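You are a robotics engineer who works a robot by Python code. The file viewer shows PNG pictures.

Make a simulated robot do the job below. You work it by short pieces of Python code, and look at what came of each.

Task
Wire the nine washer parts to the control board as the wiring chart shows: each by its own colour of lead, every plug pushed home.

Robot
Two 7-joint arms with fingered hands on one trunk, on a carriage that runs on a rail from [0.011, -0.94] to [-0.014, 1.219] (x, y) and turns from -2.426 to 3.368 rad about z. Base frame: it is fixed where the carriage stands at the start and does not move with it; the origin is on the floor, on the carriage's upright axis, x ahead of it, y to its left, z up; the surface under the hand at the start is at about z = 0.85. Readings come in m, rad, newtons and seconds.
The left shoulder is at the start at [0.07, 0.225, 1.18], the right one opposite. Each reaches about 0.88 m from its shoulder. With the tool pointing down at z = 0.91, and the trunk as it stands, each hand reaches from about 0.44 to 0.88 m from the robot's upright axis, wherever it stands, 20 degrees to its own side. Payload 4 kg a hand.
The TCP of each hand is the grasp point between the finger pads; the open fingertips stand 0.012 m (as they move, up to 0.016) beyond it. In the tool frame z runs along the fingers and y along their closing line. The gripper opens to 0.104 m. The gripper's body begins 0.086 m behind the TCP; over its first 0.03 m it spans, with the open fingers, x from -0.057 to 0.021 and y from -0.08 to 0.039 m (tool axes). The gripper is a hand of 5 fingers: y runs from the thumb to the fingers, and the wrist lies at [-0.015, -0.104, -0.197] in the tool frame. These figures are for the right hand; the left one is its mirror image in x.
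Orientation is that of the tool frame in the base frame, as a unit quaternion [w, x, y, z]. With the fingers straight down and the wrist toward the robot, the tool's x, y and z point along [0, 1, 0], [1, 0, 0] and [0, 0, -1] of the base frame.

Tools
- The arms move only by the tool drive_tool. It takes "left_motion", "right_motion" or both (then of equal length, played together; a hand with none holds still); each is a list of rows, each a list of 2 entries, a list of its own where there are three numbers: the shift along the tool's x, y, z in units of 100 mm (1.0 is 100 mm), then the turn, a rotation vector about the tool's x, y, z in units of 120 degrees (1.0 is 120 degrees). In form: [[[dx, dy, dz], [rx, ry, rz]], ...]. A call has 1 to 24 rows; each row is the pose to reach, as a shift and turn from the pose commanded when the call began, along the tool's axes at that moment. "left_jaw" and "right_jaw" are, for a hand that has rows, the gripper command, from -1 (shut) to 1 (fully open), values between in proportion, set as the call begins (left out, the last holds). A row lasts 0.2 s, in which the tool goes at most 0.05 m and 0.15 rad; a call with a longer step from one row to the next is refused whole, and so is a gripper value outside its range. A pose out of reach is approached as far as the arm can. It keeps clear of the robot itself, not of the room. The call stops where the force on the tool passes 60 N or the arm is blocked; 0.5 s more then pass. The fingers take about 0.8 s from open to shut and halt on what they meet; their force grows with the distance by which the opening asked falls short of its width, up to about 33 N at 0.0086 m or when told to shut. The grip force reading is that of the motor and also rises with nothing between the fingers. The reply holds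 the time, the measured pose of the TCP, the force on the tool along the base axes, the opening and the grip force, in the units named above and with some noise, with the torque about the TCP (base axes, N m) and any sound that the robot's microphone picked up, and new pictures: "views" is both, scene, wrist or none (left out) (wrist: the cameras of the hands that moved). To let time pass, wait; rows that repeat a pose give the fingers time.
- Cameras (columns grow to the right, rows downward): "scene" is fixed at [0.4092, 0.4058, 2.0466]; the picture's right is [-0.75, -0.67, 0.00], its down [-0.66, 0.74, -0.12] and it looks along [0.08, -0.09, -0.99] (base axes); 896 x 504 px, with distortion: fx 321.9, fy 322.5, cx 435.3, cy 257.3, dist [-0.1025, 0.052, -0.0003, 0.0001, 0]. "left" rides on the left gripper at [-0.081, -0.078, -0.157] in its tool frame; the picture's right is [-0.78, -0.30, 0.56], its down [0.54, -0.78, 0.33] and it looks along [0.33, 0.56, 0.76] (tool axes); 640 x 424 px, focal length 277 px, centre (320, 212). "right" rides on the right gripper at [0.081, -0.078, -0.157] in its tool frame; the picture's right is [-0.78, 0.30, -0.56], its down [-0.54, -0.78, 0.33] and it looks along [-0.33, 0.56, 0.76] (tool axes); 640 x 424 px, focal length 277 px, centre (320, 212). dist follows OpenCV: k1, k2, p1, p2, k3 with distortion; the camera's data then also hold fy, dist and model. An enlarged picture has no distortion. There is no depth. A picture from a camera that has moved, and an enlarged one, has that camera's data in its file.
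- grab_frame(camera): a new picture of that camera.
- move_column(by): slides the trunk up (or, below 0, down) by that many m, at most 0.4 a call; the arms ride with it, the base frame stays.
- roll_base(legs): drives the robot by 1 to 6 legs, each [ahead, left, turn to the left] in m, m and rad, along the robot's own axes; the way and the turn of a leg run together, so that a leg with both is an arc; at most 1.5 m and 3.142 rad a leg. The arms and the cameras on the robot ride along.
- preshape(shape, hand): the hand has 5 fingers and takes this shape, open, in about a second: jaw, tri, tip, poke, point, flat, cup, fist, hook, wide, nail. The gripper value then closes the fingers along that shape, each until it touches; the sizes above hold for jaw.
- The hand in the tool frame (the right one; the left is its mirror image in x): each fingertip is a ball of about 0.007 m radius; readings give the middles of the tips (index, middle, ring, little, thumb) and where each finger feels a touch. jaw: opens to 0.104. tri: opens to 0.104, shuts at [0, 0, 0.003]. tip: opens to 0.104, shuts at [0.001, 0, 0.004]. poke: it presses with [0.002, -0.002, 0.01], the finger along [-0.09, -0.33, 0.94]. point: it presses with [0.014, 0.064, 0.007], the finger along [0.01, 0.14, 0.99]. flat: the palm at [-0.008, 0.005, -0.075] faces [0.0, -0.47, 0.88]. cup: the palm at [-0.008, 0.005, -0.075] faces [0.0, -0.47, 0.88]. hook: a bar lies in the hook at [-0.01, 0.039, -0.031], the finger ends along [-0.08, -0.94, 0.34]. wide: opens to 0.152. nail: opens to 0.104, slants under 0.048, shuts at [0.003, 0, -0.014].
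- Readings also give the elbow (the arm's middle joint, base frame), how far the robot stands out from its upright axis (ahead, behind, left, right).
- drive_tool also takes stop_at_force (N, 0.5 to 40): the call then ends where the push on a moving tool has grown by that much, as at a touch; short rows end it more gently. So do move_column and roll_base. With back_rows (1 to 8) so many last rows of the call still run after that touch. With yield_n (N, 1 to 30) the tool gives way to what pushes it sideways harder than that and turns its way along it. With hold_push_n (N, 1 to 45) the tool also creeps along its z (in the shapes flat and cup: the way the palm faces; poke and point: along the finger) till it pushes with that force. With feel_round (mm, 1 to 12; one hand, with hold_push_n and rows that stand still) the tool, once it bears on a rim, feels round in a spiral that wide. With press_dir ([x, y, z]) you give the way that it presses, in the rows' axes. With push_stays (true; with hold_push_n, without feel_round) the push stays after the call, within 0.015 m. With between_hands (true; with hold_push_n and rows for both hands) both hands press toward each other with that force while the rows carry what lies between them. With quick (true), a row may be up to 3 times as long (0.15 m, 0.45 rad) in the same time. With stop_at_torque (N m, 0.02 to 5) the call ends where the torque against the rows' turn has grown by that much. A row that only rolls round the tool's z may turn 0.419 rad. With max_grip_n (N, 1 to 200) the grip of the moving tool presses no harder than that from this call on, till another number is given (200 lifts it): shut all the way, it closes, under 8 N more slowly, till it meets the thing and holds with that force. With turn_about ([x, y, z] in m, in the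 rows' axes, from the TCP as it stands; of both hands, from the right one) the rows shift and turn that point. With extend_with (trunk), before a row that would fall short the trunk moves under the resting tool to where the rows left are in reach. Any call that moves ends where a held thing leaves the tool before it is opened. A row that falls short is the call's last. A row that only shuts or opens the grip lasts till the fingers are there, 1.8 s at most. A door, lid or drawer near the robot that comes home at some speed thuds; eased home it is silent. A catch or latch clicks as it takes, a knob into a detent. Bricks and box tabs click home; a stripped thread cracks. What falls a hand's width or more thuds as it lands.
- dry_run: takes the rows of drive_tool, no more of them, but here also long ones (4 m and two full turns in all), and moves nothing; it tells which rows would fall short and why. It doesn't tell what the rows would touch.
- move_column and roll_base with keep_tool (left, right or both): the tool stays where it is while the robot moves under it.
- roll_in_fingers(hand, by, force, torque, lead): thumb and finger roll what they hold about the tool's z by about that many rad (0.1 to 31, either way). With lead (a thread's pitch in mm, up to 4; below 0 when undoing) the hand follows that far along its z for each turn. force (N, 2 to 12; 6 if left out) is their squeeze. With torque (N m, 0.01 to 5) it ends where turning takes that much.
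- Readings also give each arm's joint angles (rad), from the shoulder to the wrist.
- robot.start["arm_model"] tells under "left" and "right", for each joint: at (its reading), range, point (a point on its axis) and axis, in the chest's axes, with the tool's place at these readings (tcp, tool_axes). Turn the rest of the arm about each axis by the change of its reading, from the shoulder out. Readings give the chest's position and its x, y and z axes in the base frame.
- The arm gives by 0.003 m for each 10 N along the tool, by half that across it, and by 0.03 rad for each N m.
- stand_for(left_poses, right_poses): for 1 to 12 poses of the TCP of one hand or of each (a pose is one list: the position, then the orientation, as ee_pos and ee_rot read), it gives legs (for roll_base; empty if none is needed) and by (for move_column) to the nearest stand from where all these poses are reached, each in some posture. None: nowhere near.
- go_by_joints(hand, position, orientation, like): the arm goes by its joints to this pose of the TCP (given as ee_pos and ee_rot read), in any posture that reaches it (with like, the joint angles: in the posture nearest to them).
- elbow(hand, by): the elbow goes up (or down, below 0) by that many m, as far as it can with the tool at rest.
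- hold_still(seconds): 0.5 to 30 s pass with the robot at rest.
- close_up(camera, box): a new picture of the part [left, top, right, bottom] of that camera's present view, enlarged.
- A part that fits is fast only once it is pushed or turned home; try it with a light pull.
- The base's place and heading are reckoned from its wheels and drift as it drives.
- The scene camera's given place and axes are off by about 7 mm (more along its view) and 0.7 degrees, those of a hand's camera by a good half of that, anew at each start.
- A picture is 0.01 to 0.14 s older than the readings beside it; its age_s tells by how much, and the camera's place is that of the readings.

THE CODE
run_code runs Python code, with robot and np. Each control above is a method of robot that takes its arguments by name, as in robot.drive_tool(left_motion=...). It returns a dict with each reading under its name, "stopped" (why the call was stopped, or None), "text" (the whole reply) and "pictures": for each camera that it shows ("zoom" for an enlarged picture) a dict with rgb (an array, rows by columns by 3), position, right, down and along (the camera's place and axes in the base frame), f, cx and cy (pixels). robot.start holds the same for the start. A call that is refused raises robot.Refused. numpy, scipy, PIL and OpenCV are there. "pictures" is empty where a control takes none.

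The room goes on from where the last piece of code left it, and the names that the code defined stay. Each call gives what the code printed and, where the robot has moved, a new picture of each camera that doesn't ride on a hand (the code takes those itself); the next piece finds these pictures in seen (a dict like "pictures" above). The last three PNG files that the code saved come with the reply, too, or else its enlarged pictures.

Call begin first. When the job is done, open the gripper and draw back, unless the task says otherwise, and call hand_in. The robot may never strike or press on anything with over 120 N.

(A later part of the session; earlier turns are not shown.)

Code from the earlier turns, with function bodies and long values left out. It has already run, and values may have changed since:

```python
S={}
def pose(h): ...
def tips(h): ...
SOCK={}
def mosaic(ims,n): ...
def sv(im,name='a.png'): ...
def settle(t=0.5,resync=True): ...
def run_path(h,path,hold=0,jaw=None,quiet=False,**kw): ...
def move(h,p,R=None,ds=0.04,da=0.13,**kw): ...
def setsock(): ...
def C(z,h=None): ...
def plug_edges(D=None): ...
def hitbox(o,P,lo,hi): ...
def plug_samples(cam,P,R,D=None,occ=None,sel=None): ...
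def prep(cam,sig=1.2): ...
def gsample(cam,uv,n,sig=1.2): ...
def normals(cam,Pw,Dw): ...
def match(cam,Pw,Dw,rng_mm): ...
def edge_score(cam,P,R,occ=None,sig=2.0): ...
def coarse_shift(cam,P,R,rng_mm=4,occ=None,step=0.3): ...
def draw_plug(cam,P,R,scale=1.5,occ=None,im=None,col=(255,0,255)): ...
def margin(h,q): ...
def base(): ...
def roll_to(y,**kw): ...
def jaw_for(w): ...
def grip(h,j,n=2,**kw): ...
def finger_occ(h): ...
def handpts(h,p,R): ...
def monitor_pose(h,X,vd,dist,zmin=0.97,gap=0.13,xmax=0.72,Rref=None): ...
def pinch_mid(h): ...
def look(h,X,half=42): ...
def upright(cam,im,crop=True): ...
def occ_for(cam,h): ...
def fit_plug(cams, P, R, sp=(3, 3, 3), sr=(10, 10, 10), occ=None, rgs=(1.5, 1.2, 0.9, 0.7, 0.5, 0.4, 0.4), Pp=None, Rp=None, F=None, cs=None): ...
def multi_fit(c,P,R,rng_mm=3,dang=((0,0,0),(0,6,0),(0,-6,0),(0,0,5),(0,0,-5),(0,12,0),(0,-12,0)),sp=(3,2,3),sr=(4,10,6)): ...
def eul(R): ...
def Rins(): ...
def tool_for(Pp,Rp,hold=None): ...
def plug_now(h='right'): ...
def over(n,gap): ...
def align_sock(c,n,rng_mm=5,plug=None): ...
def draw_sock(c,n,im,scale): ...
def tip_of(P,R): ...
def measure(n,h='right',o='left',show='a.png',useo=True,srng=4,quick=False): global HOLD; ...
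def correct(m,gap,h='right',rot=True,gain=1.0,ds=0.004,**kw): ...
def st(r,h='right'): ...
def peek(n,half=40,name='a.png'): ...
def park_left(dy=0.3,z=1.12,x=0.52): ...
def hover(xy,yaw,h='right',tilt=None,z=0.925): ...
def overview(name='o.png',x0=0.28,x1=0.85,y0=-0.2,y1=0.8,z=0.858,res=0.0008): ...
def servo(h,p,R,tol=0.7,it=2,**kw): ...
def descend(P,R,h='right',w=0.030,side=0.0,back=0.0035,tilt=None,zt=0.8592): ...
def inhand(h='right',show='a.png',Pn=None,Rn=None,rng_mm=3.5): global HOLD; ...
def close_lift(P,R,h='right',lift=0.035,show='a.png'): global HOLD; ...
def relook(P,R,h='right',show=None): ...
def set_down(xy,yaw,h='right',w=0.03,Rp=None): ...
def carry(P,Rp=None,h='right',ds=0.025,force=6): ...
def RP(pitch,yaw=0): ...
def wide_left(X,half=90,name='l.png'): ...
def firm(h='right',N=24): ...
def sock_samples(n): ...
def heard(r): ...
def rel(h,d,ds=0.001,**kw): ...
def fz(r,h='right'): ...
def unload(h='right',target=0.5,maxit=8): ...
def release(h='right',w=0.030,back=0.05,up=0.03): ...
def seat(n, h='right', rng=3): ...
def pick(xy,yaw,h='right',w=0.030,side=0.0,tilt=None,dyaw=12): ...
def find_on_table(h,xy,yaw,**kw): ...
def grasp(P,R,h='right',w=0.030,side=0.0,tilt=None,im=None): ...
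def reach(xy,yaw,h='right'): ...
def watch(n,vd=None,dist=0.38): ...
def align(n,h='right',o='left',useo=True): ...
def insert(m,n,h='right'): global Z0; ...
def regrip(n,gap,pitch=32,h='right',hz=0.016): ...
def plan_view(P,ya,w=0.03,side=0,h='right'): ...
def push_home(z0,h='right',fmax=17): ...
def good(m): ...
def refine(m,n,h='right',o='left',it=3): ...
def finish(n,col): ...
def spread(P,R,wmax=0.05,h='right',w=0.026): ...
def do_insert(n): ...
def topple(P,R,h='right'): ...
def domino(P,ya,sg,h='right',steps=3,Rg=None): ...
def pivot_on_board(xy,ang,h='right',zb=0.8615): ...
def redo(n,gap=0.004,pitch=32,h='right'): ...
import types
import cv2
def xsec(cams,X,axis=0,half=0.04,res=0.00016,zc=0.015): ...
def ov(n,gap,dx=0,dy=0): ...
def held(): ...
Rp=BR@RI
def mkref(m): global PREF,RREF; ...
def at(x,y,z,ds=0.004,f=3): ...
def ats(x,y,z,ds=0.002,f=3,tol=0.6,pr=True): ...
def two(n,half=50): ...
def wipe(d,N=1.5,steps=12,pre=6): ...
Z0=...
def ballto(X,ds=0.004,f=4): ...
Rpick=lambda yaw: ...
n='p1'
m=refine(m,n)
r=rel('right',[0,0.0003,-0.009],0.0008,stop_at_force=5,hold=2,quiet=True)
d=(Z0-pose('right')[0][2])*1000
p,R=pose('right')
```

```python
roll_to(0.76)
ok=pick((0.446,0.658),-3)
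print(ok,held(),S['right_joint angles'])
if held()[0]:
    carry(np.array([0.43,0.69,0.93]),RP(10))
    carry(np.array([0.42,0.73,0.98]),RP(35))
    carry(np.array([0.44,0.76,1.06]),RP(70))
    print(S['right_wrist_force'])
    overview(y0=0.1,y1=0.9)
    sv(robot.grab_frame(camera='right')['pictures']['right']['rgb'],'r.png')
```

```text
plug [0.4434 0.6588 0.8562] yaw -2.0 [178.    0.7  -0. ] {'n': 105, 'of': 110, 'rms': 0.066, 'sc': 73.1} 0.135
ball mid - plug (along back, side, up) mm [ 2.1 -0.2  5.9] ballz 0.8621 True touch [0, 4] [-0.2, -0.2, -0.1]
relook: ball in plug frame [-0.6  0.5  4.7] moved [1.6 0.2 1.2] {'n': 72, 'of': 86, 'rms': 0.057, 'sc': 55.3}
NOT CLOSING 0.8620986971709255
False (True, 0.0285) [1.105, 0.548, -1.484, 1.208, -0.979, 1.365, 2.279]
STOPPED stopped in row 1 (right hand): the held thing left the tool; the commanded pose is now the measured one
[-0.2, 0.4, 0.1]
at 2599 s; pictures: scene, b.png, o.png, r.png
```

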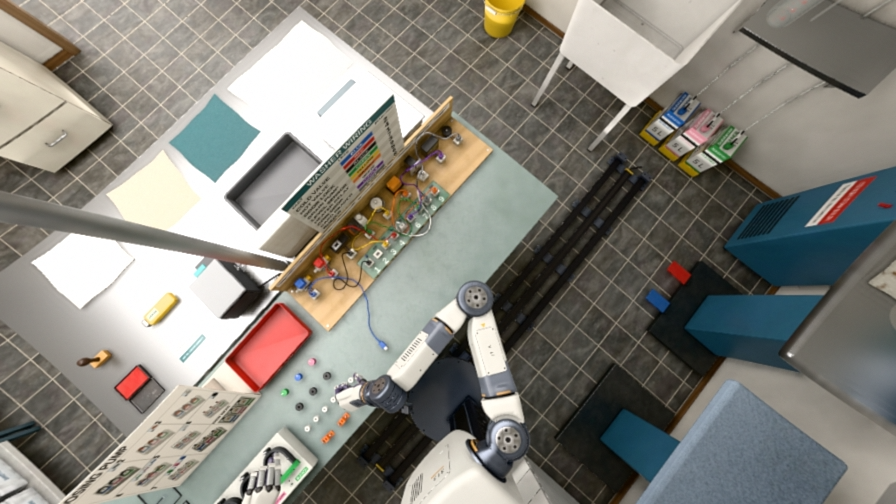

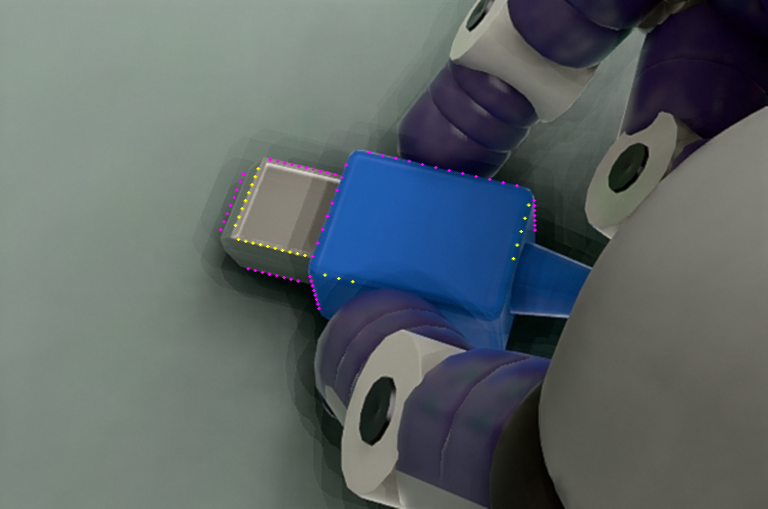

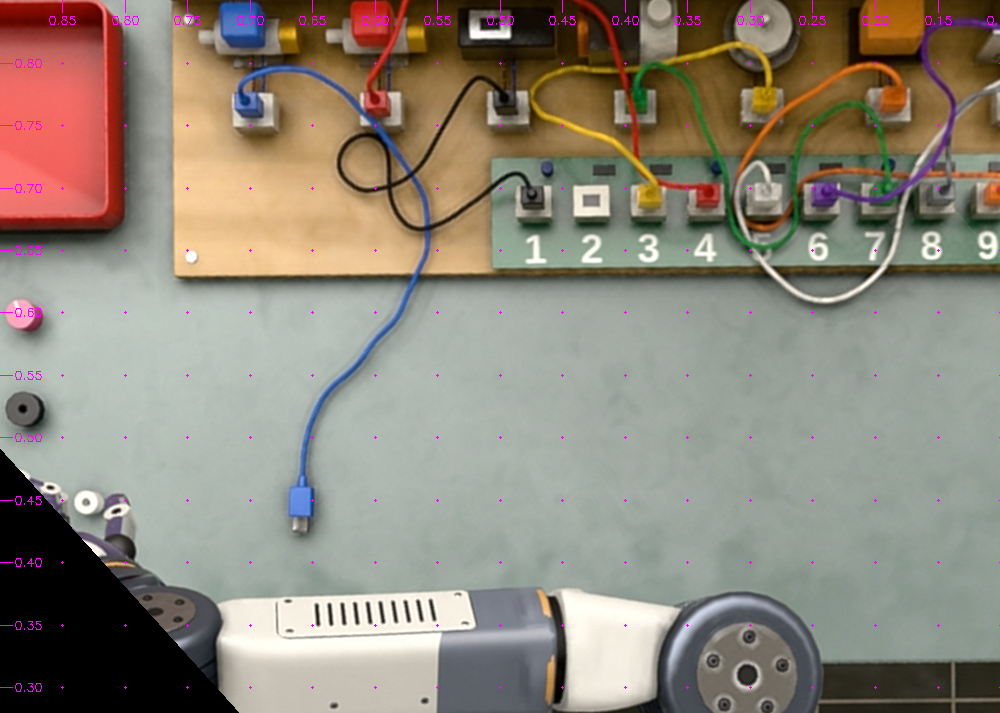

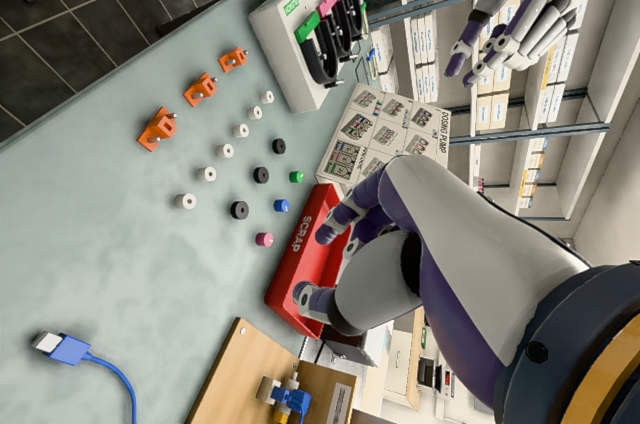

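```python
settle(0.5)
T=np.array(tips('right')); print(np.linalg.norm(T[0]-T[4]),S['right_gripper_width'],S['right_finger_force'],jaw_for(0.03),S['right_shape'])
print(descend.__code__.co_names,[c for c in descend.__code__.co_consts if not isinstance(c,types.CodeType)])
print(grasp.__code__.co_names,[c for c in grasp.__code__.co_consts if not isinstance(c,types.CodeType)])
grip('right',jaw_for(0.05),n=5,max_grip_n=24); settle(0.5); print(S['right_gripper_width'])
grip('right',jaw_for(0.03),n=5); settle(0.5)
T=np.array(tips('right')); print(np.linalg.norm(T[0]-T[4]),S['right_gripper_width'])
hover((0.444,0.659),-2); settle(0.5)
T=np.array(tips('right')); print(np.linalg.norm(T[0]-T[4]),S['right_gripper_width'],S['right_joint angles'])
P_,R_,ya,im=find_on_table('right',(0.444,0.659),-2)
```

```text
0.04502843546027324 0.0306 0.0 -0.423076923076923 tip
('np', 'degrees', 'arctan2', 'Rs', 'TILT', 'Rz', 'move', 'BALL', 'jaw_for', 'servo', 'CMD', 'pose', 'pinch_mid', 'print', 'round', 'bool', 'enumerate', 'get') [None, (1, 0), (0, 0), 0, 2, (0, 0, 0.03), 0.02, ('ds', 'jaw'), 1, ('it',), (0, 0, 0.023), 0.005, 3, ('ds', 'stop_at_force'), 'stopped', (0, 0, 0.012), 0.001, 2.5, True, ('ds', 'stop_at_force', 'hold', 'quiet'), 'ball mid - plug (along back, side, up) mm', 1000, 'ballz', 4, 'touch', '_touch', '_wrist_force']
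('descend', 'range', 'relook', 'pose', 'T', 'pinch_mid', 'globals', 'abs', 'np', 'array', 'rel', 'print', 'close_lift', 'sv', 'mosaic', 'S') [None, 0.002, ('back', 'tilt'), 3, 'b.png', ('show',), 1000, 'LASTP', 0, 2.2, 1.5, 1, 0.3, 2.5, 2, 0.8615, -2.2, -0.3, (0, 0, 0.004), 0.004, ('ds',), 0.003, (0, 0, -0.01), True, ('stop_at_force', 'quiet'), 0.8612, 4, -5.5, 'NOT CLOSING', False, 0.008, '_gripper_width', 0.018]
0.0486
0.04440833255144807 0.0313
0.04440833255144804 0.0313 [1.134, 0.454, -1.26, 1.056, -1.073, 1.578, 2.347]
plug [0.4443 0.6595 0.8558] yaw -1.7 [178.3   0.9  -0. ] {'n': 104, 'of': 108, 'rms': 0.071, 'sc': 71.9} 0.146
at 2610 s; pictures: scene, a.png
```

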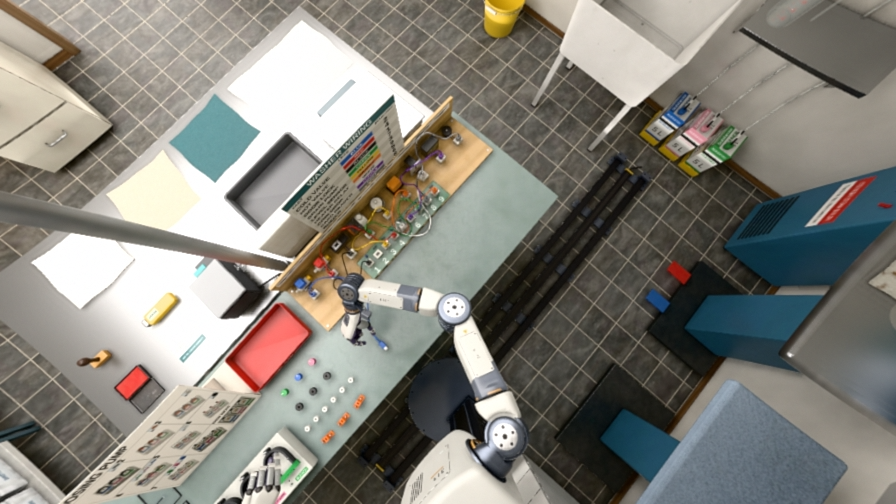

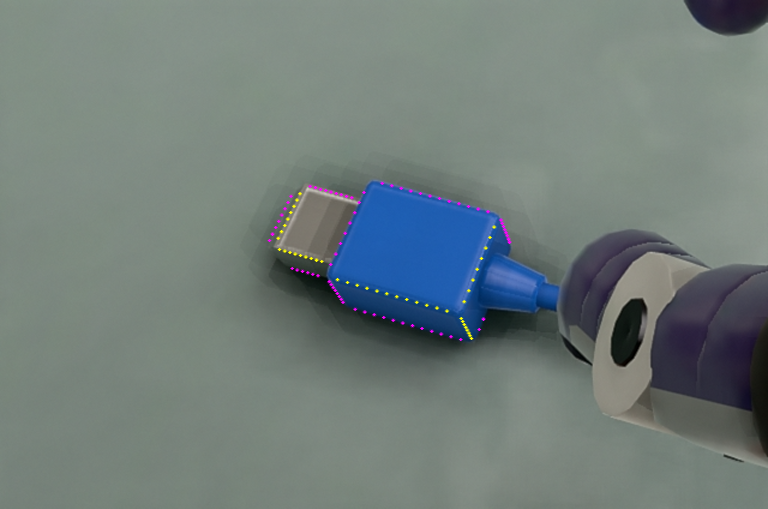

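```python
ok=grasp(P_,R_,im=im)
print(ok,held(),S['right_gripper_width'],S['right_finger_force'],pose('right')[0])
```

```text
ball mid - plug (along back, side, up) mm [ 3.8 -2.6  3.9] ballz 0.8597 True touch [4] [0.5, 0.7, 1.0]
relook: ball in plug frame [-5.1  2.7  2.4] moved [-1.3  0.2  1.4] {'n': 101, 'of': 116, 'rms': 0.091, 'sc': 67.6}
relook: ball in plug frame [ 1.1 -2.3  1.8] moved [ 1.5 -1.2 -0.4] {'n': 84, 'of': 91, 'rms': 0.084, 'sc': 57.0}
relook: ball in plug frame [-5.6  0.8  3.4] moved [-0.7  1.1  0.5] {'n': 103, 'of': 117, 'rms': 0.083, 'sc': 70.0}
NOT CLOSING 0.8609141533963766
False (False, 0.0443) 0.032 0.1 [0.452  0.6594 0.8629]
at 2622 s; pictures: scene, b.png
```

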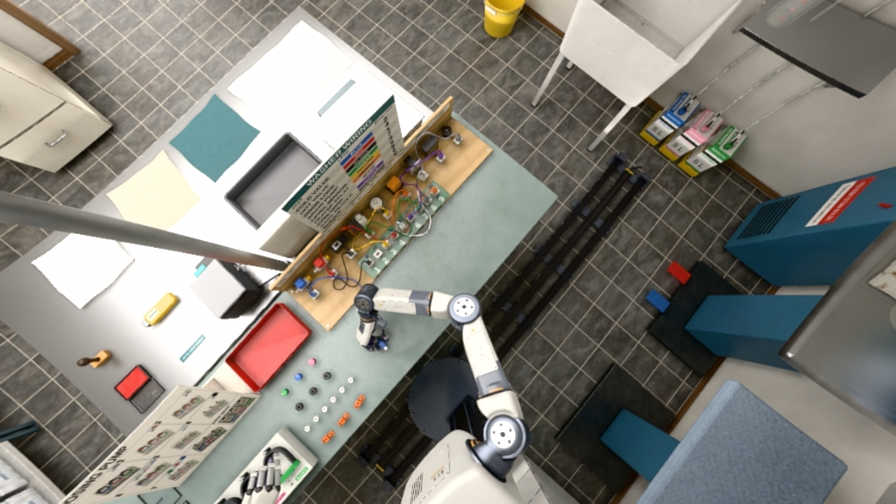

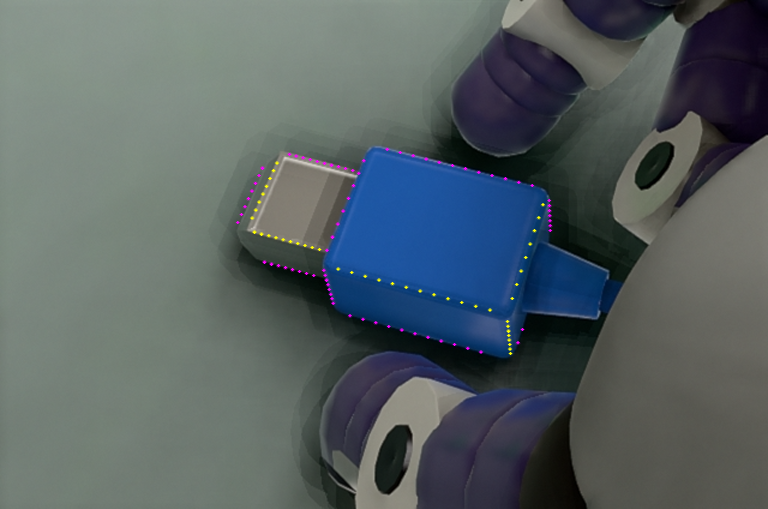

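```python
rel('right',[-0.0018,0,0.0005],0.0006,hold=2)
r=rel('right',[0,0,-0.004],0.0007,stop_at_force=2.0,hold=1,quiet=True); st(r)
out=relook(*LASTP,show='a.png')
close_lift(out[0],out[1],lift=0.02,show='b.png')
print(held(),S['right_gripper_width'],S['right_finger_force'])
```

```text
pos [0.4476, 0.6595, 0.8617] F [0.0, 0.3, 0.8] None M [-0.07, 0.03, -0.05] w 0.0313 0.1 []
relook: ball in plug frame [-1.4  0.6  2.6] moved [-0.4 -0.3 -0.3] {'n': 104, 'of': 118, 'rms': 0.086, 'sc': 71.3}
in hand: ball in plug frame mm [-1.3  3.   4.9] axis in tool [ 0.769 -0.009  0.639] wide [-0.    -1.    -0.014] {'n': 75, 'of': 88, 'rms': 0.081, 'sc': 53.6} w 0.013 11.0
(True, 0.0282) 0.013 11.0
at 2629 s; pictures: scene, a.png, b.png
```

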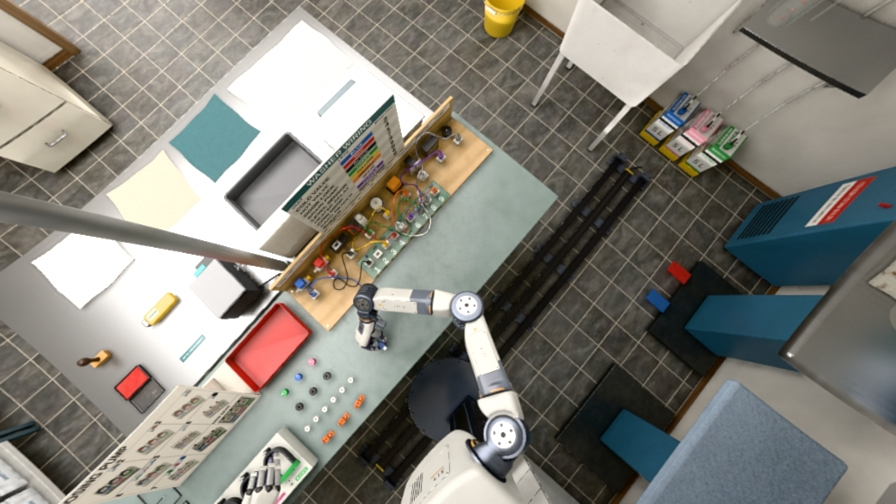

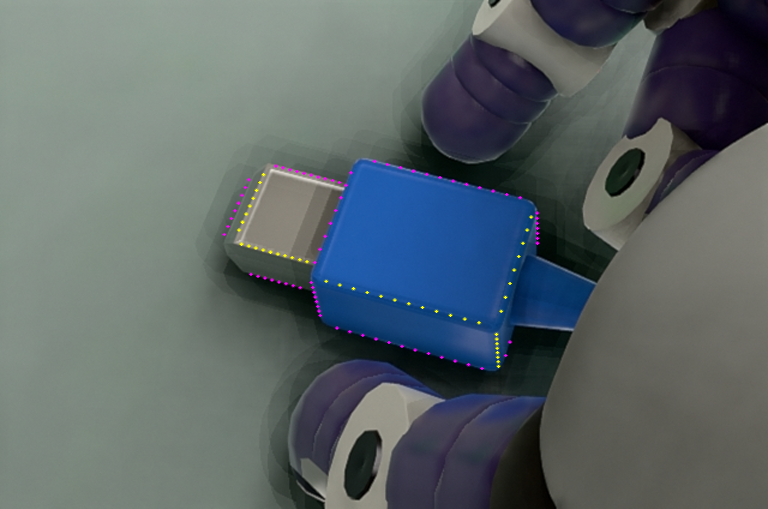

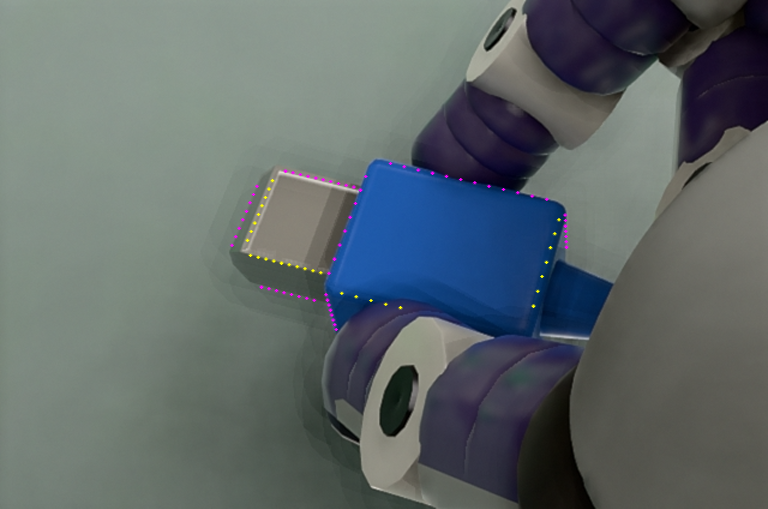

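```python
for P_,Rq in (([0.42,0.69,0.91],RP(5)),([0.41,0.73,0.96],RP(25)),([0.44,0.745,1.05],RP(55))):
    carry(np.array(P_),Rq,force=3,ds=0.015)
    print(S['right_wrist_force'],held(),S['stopped'])
    if S['stopped']: break
overview(y0=0.1,y1=0.9)
sv(robot.grab_frame(camera='right')['pictures']['right']['rgb'],'r.png')
```

```text
[0.9, 0.3, -0.2] (True, 0.0282) None
[0.0, -0.2, 0.1] (True, 0.0282) None
[-1.1, 0.7, 0.1] (True, 0.0265) None
at 2641 s; pictures: scene, o.png, r.png
```

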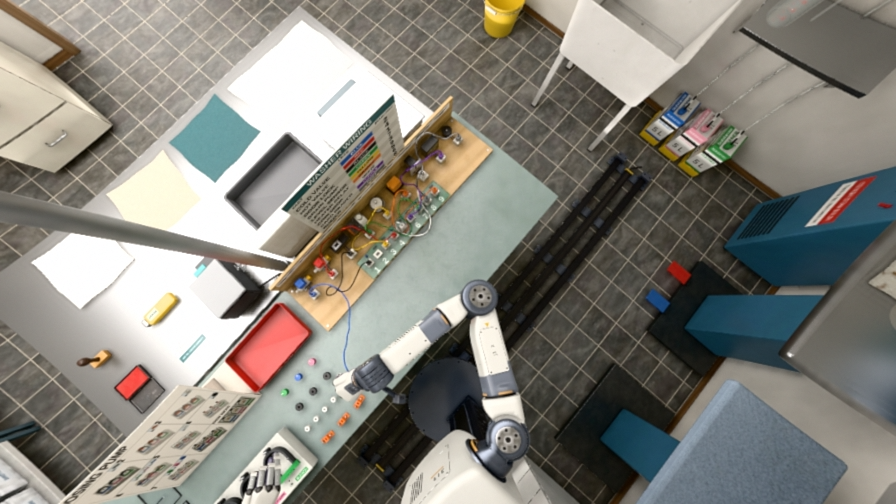

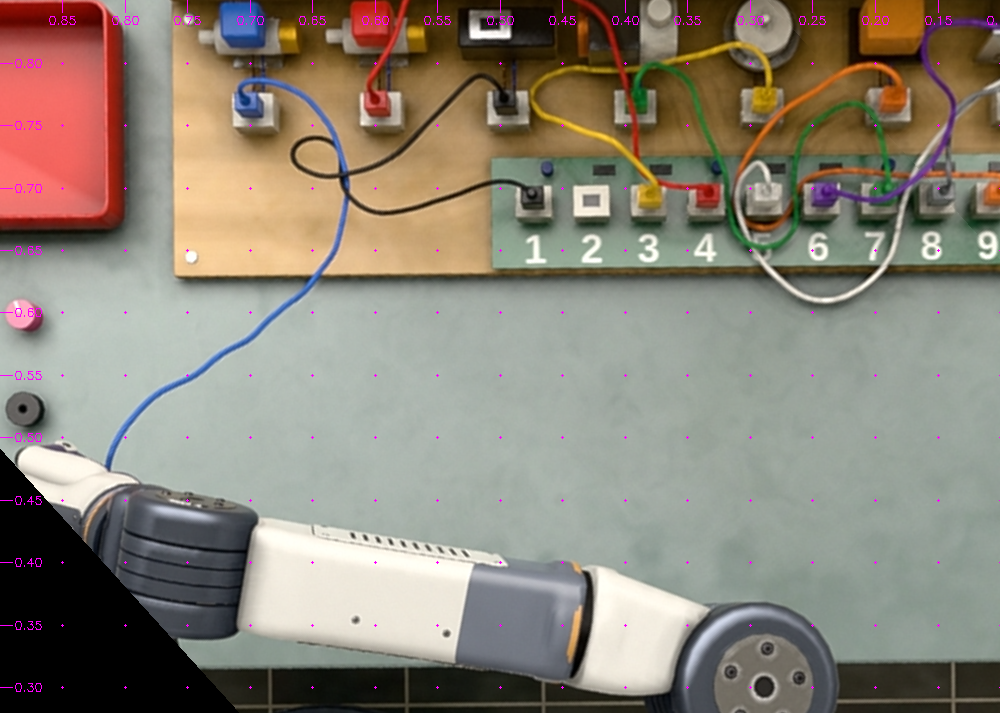

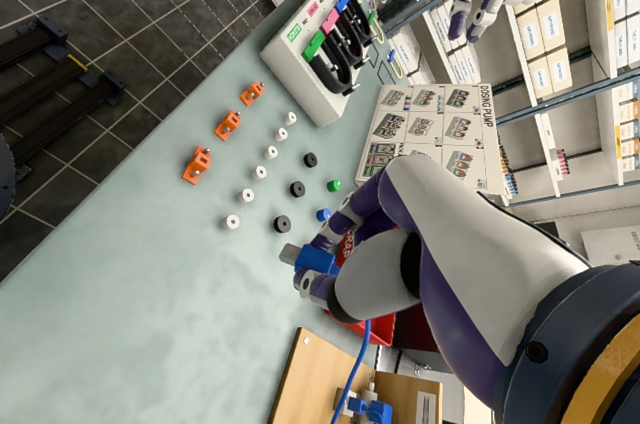

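```python
z=robot.close_up(camera='scene',box=[305,262,365,312])['pictures']['zoom']
sv(cv2.resize(z['rgb'],None,fx=1.3,fy=1.3),'a.png')
zl=look('left',np.array([0.71,0.63,0.92]),50)
sv(cv2.resize(upright(zl,zl['rgb']),None,fx=1.5,fy=1.5),'b.png')
print(pose('left')[0])
```

```text
[0.4472 1.0256 1.1535]
at 2643 s; pictures: a.png, b.png
```

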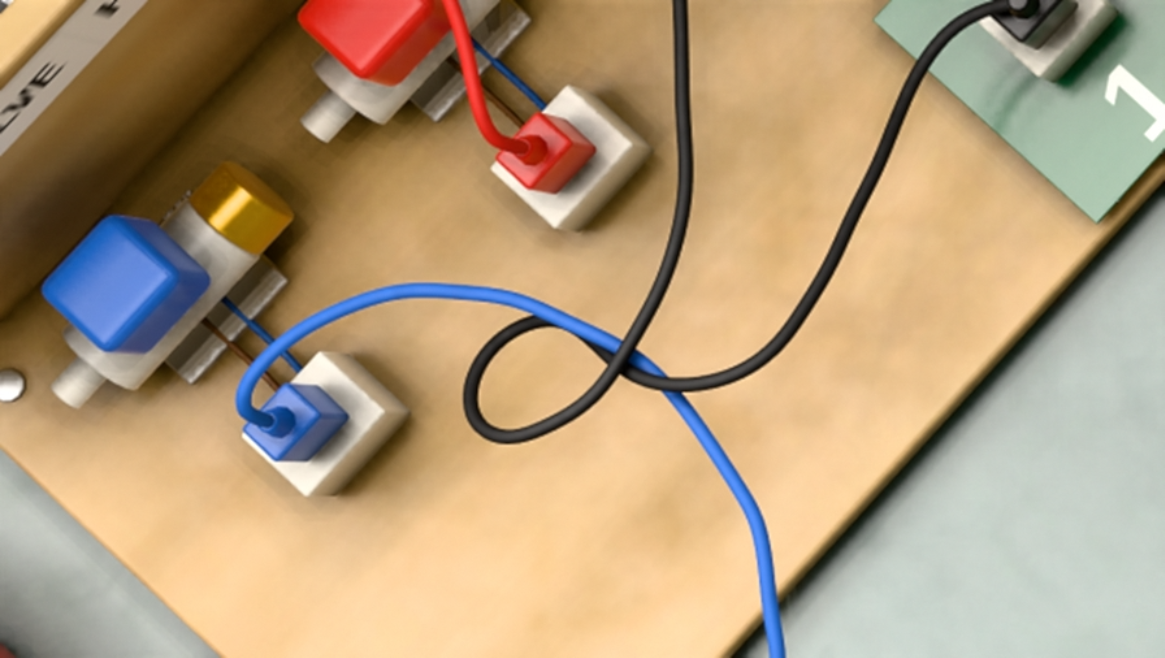

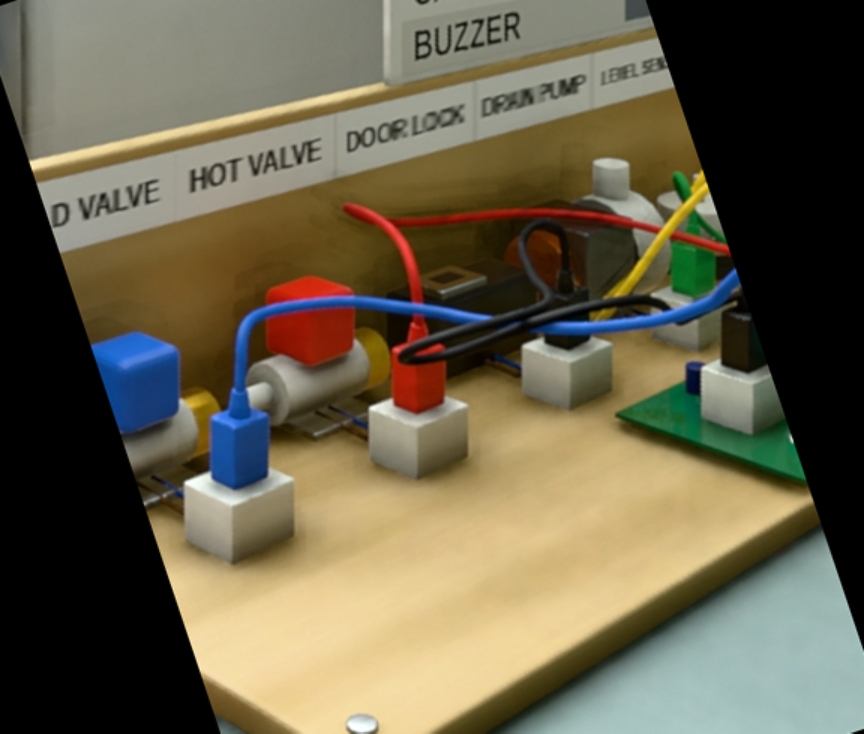

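```python
ims=[]
for P_,Rq in (([0.49,0.765,1.17],RP(70)),([0.55,0.77,1.25],RP(80))):
    carry(np.array(P_),Rq,force=2.5,ds=0.01)
    print(S['right_wrist_force'],held(),S['stopped'])
    zl=look('left',np.array([0.71,0.63,0.96]),60)
    ims.append(upright(zl,zl['rgb']))
    if S['stopped']: break
sv(mosaic(ims,2),'b.png')
z=robot.close_up(camera='scene',box=[290,245,380,320])['pictures']['zoom']
sv(z['rgb'],'a.png')
```

```text
[-0.4, 0.8, -0.1] (True, 0.0284) None
[-1.2, -0.3, -0.2] (True, 0.0284) None
at 2654 s; pictures: scene, b.png, a.png
```

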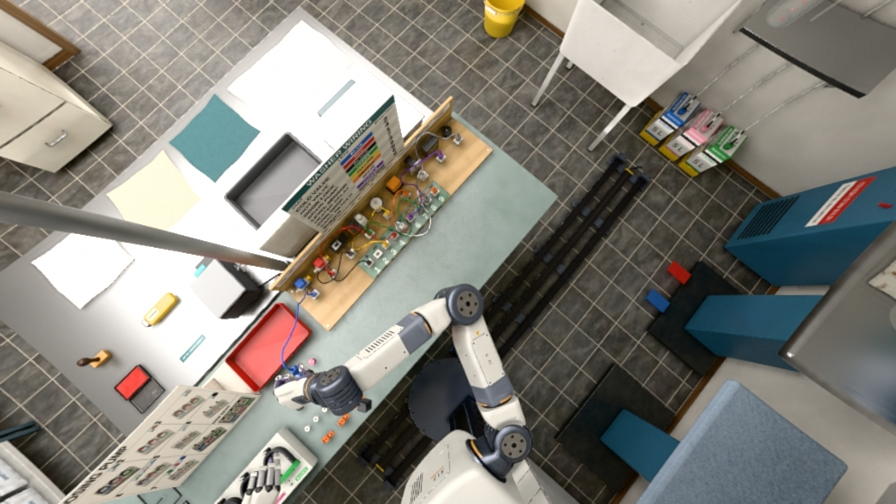

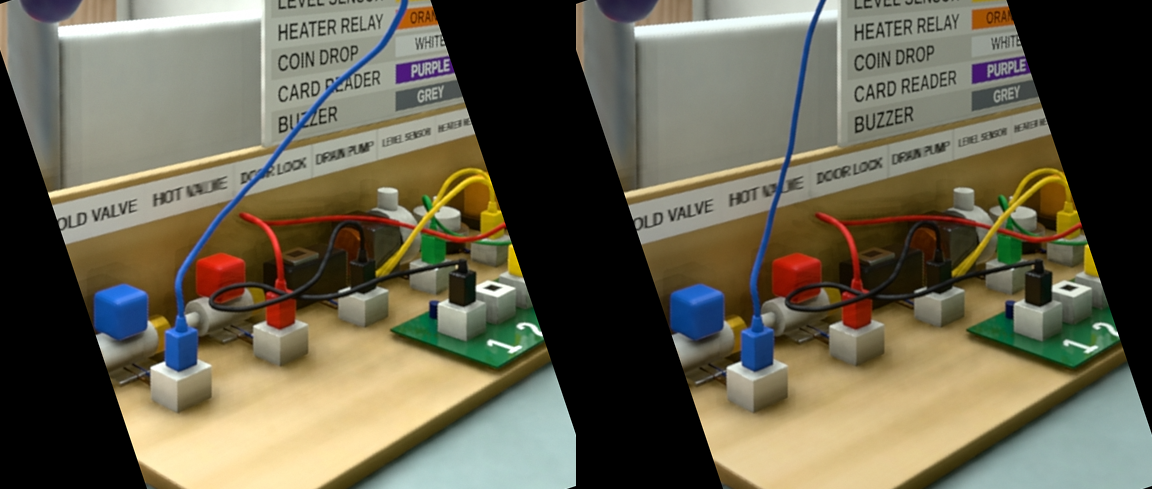

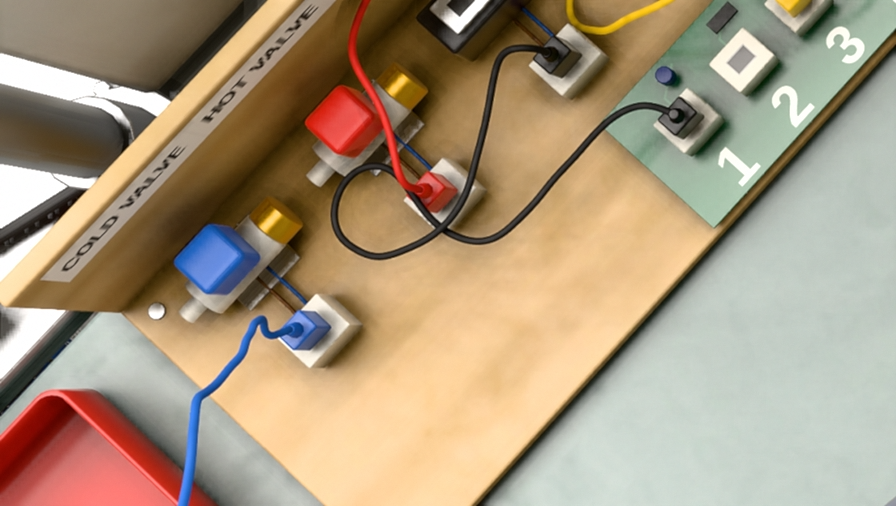

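```python
n='p2'
carry(np.array([0.64,0.66,1.19]),RP(90),force=None)
carry(np.array([0.69,0.56,1.17]),Rp,force=None)
roll_to(0.545,keep_tool='right'); settle()
carry(np.array([0.735,0.47,1.11]),Rp,force=None)
carry(np.array([0.745,0.435,1.04]),Rp,force=None)
carry(ov(n,0.075,0,0),Rp,force=None,ds=0.015)
overview(y0=0.1,y1=0.9)
watch(n)
carry(ov(n,0.035,0,0),Rp,force=None,ds=0.01)
wide_left(SOCK[n]+[0.02,0.05,0.04],130)
peek(n,half=70)
```

```text
monitor (0, -30, 40) [0.7123 0.6421 1.0316] [ 1.26  0.7  -1.41  1.32 -0.58  0.42  1.26]
at 2678 s; pictures: scene, o.png, l.png, a.png
```

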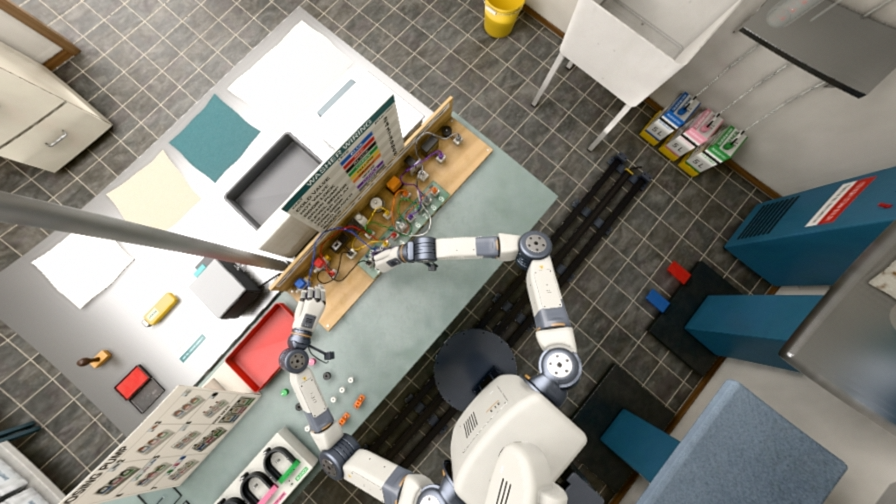

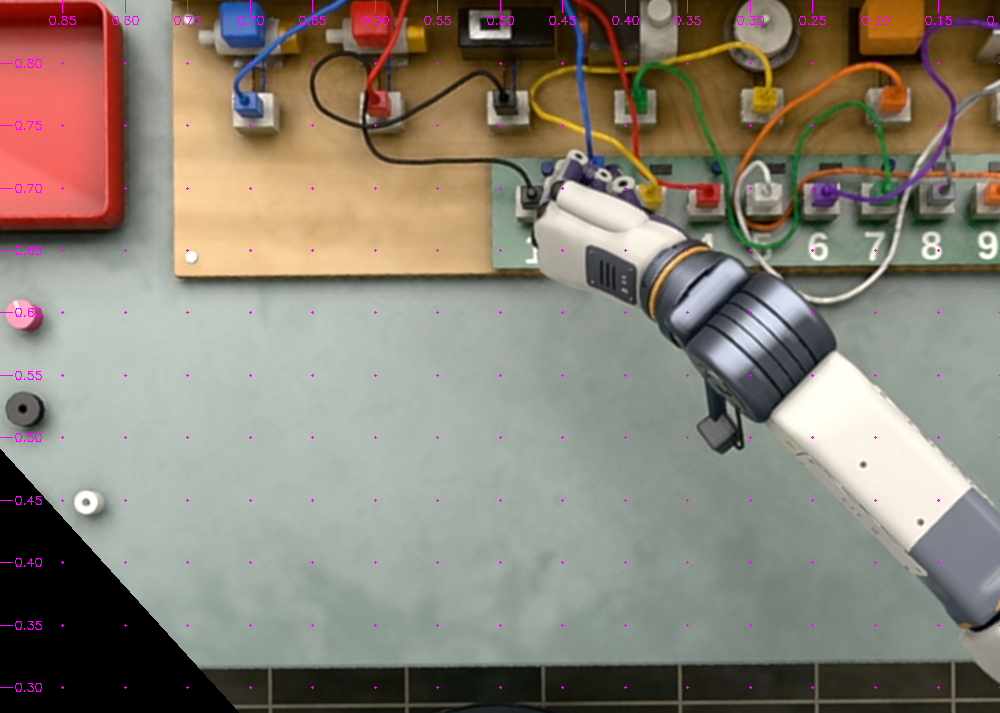

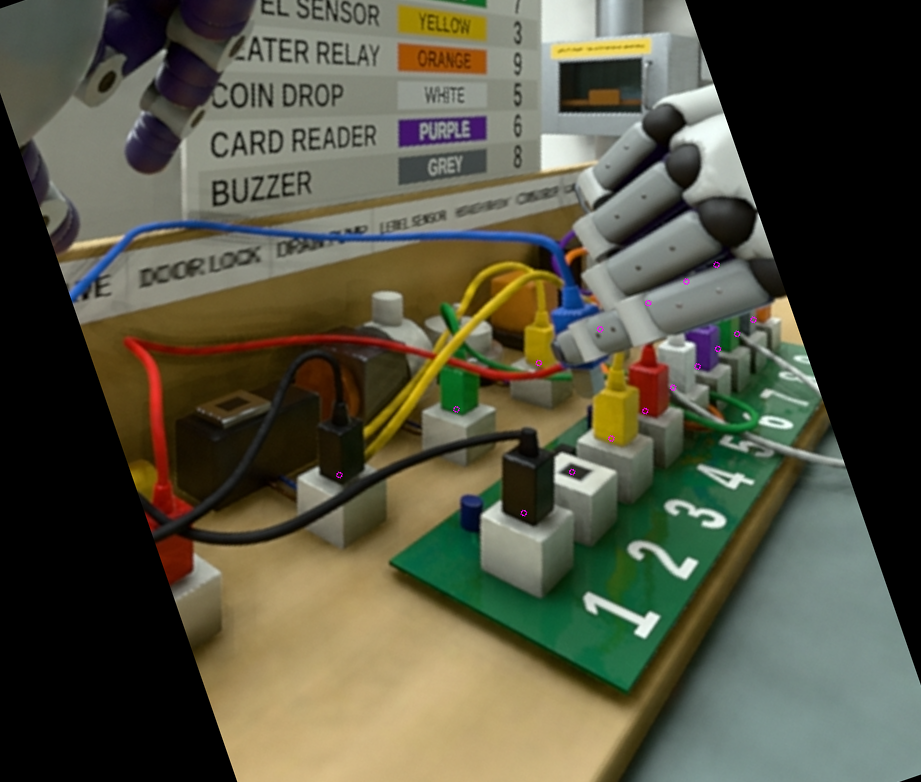

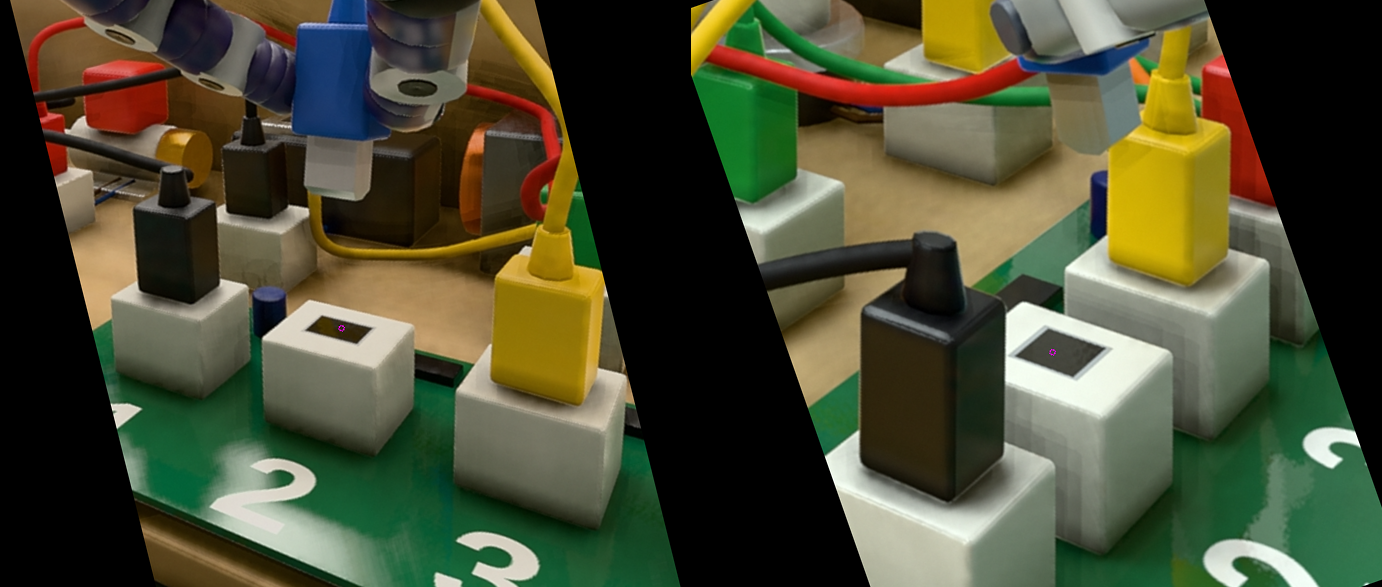

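```python
inhand(show='b.png',rng_mm=5)
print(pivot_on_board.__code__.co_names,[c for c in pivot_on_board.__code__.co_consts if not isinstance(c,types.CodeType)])
```

```text
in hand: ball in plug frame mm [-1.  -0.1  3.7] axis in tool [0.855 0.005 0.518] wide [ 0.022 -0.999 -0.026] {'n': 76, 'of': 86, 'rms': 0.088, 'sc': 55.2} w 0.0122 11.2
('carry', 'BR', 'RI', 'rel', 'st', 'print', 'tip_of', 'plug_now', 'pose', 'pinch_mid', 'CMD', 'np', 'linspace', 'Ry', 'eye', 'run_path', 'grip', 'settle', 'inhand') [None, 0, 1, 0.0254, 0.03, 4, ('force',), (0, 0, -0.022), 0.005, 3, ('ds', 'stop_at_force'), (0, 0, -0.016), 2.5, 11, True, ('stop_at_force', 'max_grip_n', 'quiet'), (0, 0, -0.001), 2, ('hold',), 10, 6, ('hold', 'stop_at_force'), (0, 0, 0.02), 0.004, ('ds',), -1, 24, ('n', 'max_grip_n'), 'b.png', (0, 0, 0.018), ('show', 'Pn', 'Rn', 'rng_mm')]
at 2678 s; pictures: b.png
```

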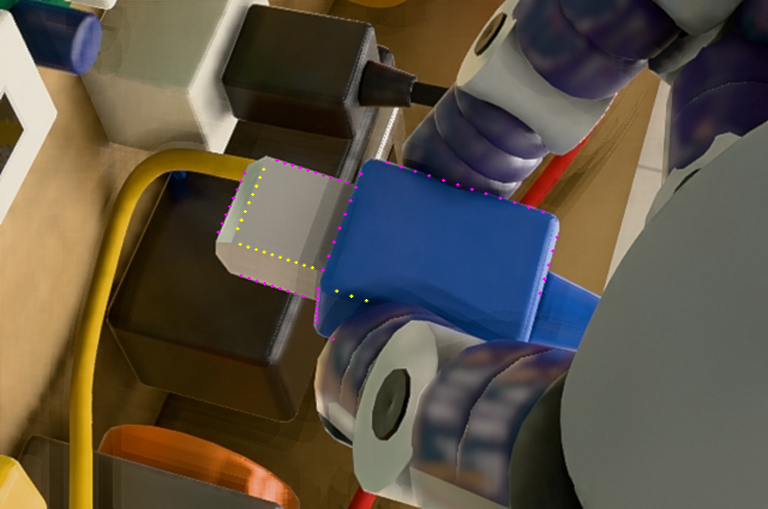

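```python
m=align(n); m=refine(m,n); print(good(m),S['right_finger_force'],pose('right')[0])
```

```text
in hand: ball in plug frame mm [-0.9  0.   3.7] axis in tool [ 0.862 -0.001  0.507] wide [ 0.027 -0.998 -0.048] {'n': 68, 'of': 79, 'rms': 0.107, 'sc': 47.6} w 0.0122 11.2
p2 tip off mm [-1.03  0.61  8.88] ang [-1.1  2.4  1.5] {'n': 118, 'of': 139, 'rms': 0.088, 'sc': 81.9, 't': np.float64(-0.5)} sock [([-0.3, 0.3, -1.0], 0.22), ([-0.8, -0.9, -0.2], 0.19)]
p2 tip off mm [ 0.   -1.21  5.27] ang [ 0.1  0.3 -0. ] {'n': 116, 'of': 135, 'rms': 0.086, 'sc': 80.9, 't': np.float64(0.0)} sock [([-0.9, 1.2, -0.2], 0.21), ([-0.8, -0.9, -0.1], 0.16)]
True 10.0 [0.6761 0.4268 0.9224]
at 2682 s; pictures: scene, b.png, a.png
```

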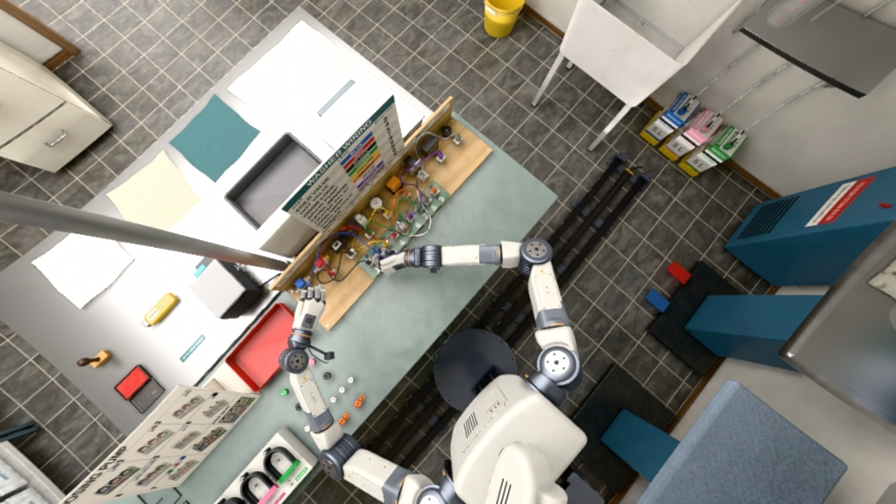

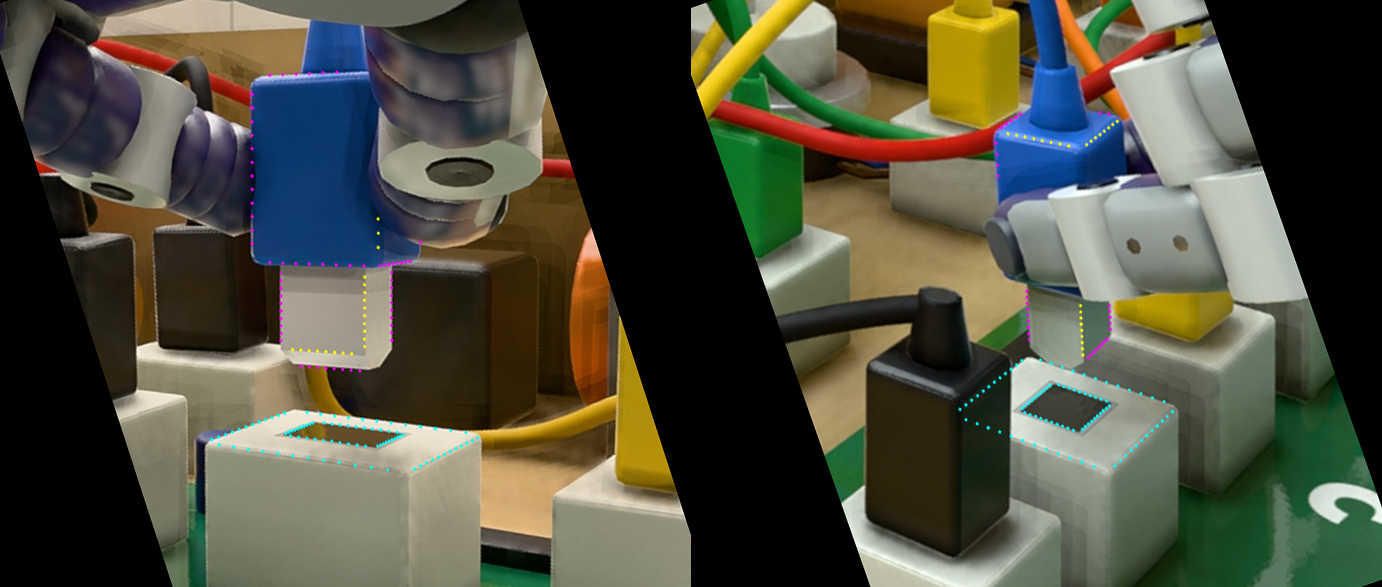

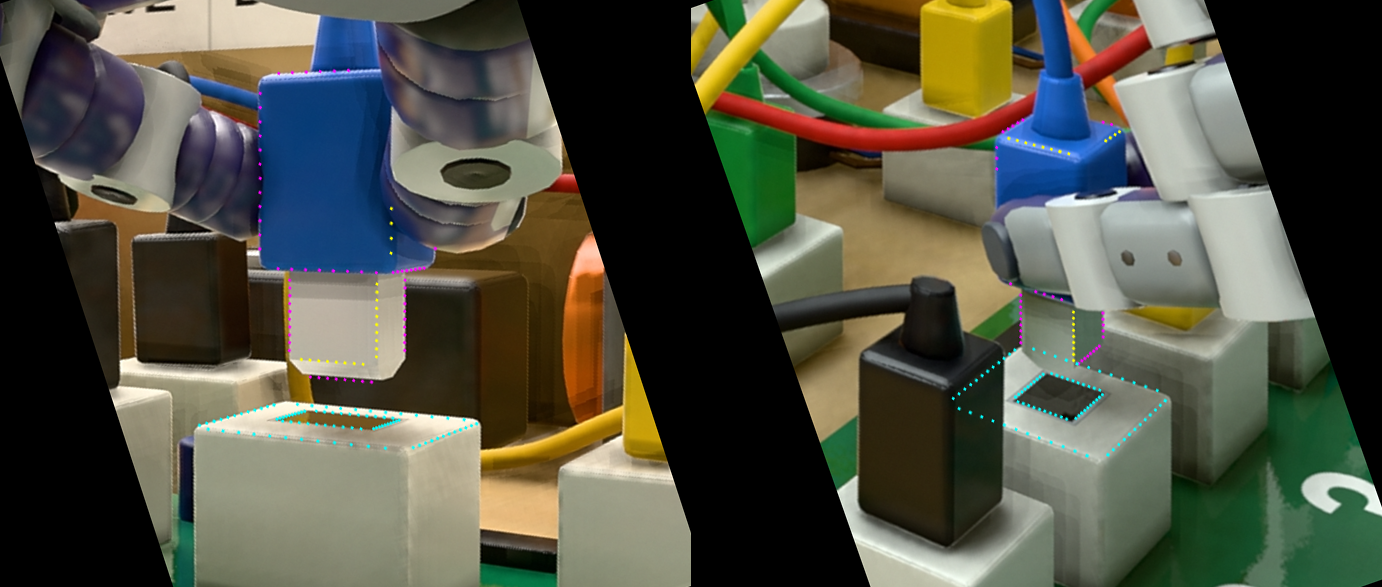

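```python
res=insert(m,n); print(res); peek(n,name='c.png')
```

```text
pos [0.6753, 0.4271, 0.9113] F [0.1, -1.0, -0.5] None M [-0.01, 0.02, 0.01] w 0.0108 23.5 []
entered 6.2
  push depth 9.2 F [-2.21  0.58  5.78] thumb dx -1.2 [] 
  push depth 12.0 F [-1.26 -0.17  8.67] thumb dx -1.2 [] 
  push depth 16.1 F [ 0.01 -0.12  8.15] thumb dx -1.2 ['heard: snap'] 
  push depth 16.8 F [-0.74 -1.3  12.97] thumb dx -2.3 [] 
(True, np.float64(16.800000000000146))
at 2693 s; pictures: scene, c.png
```

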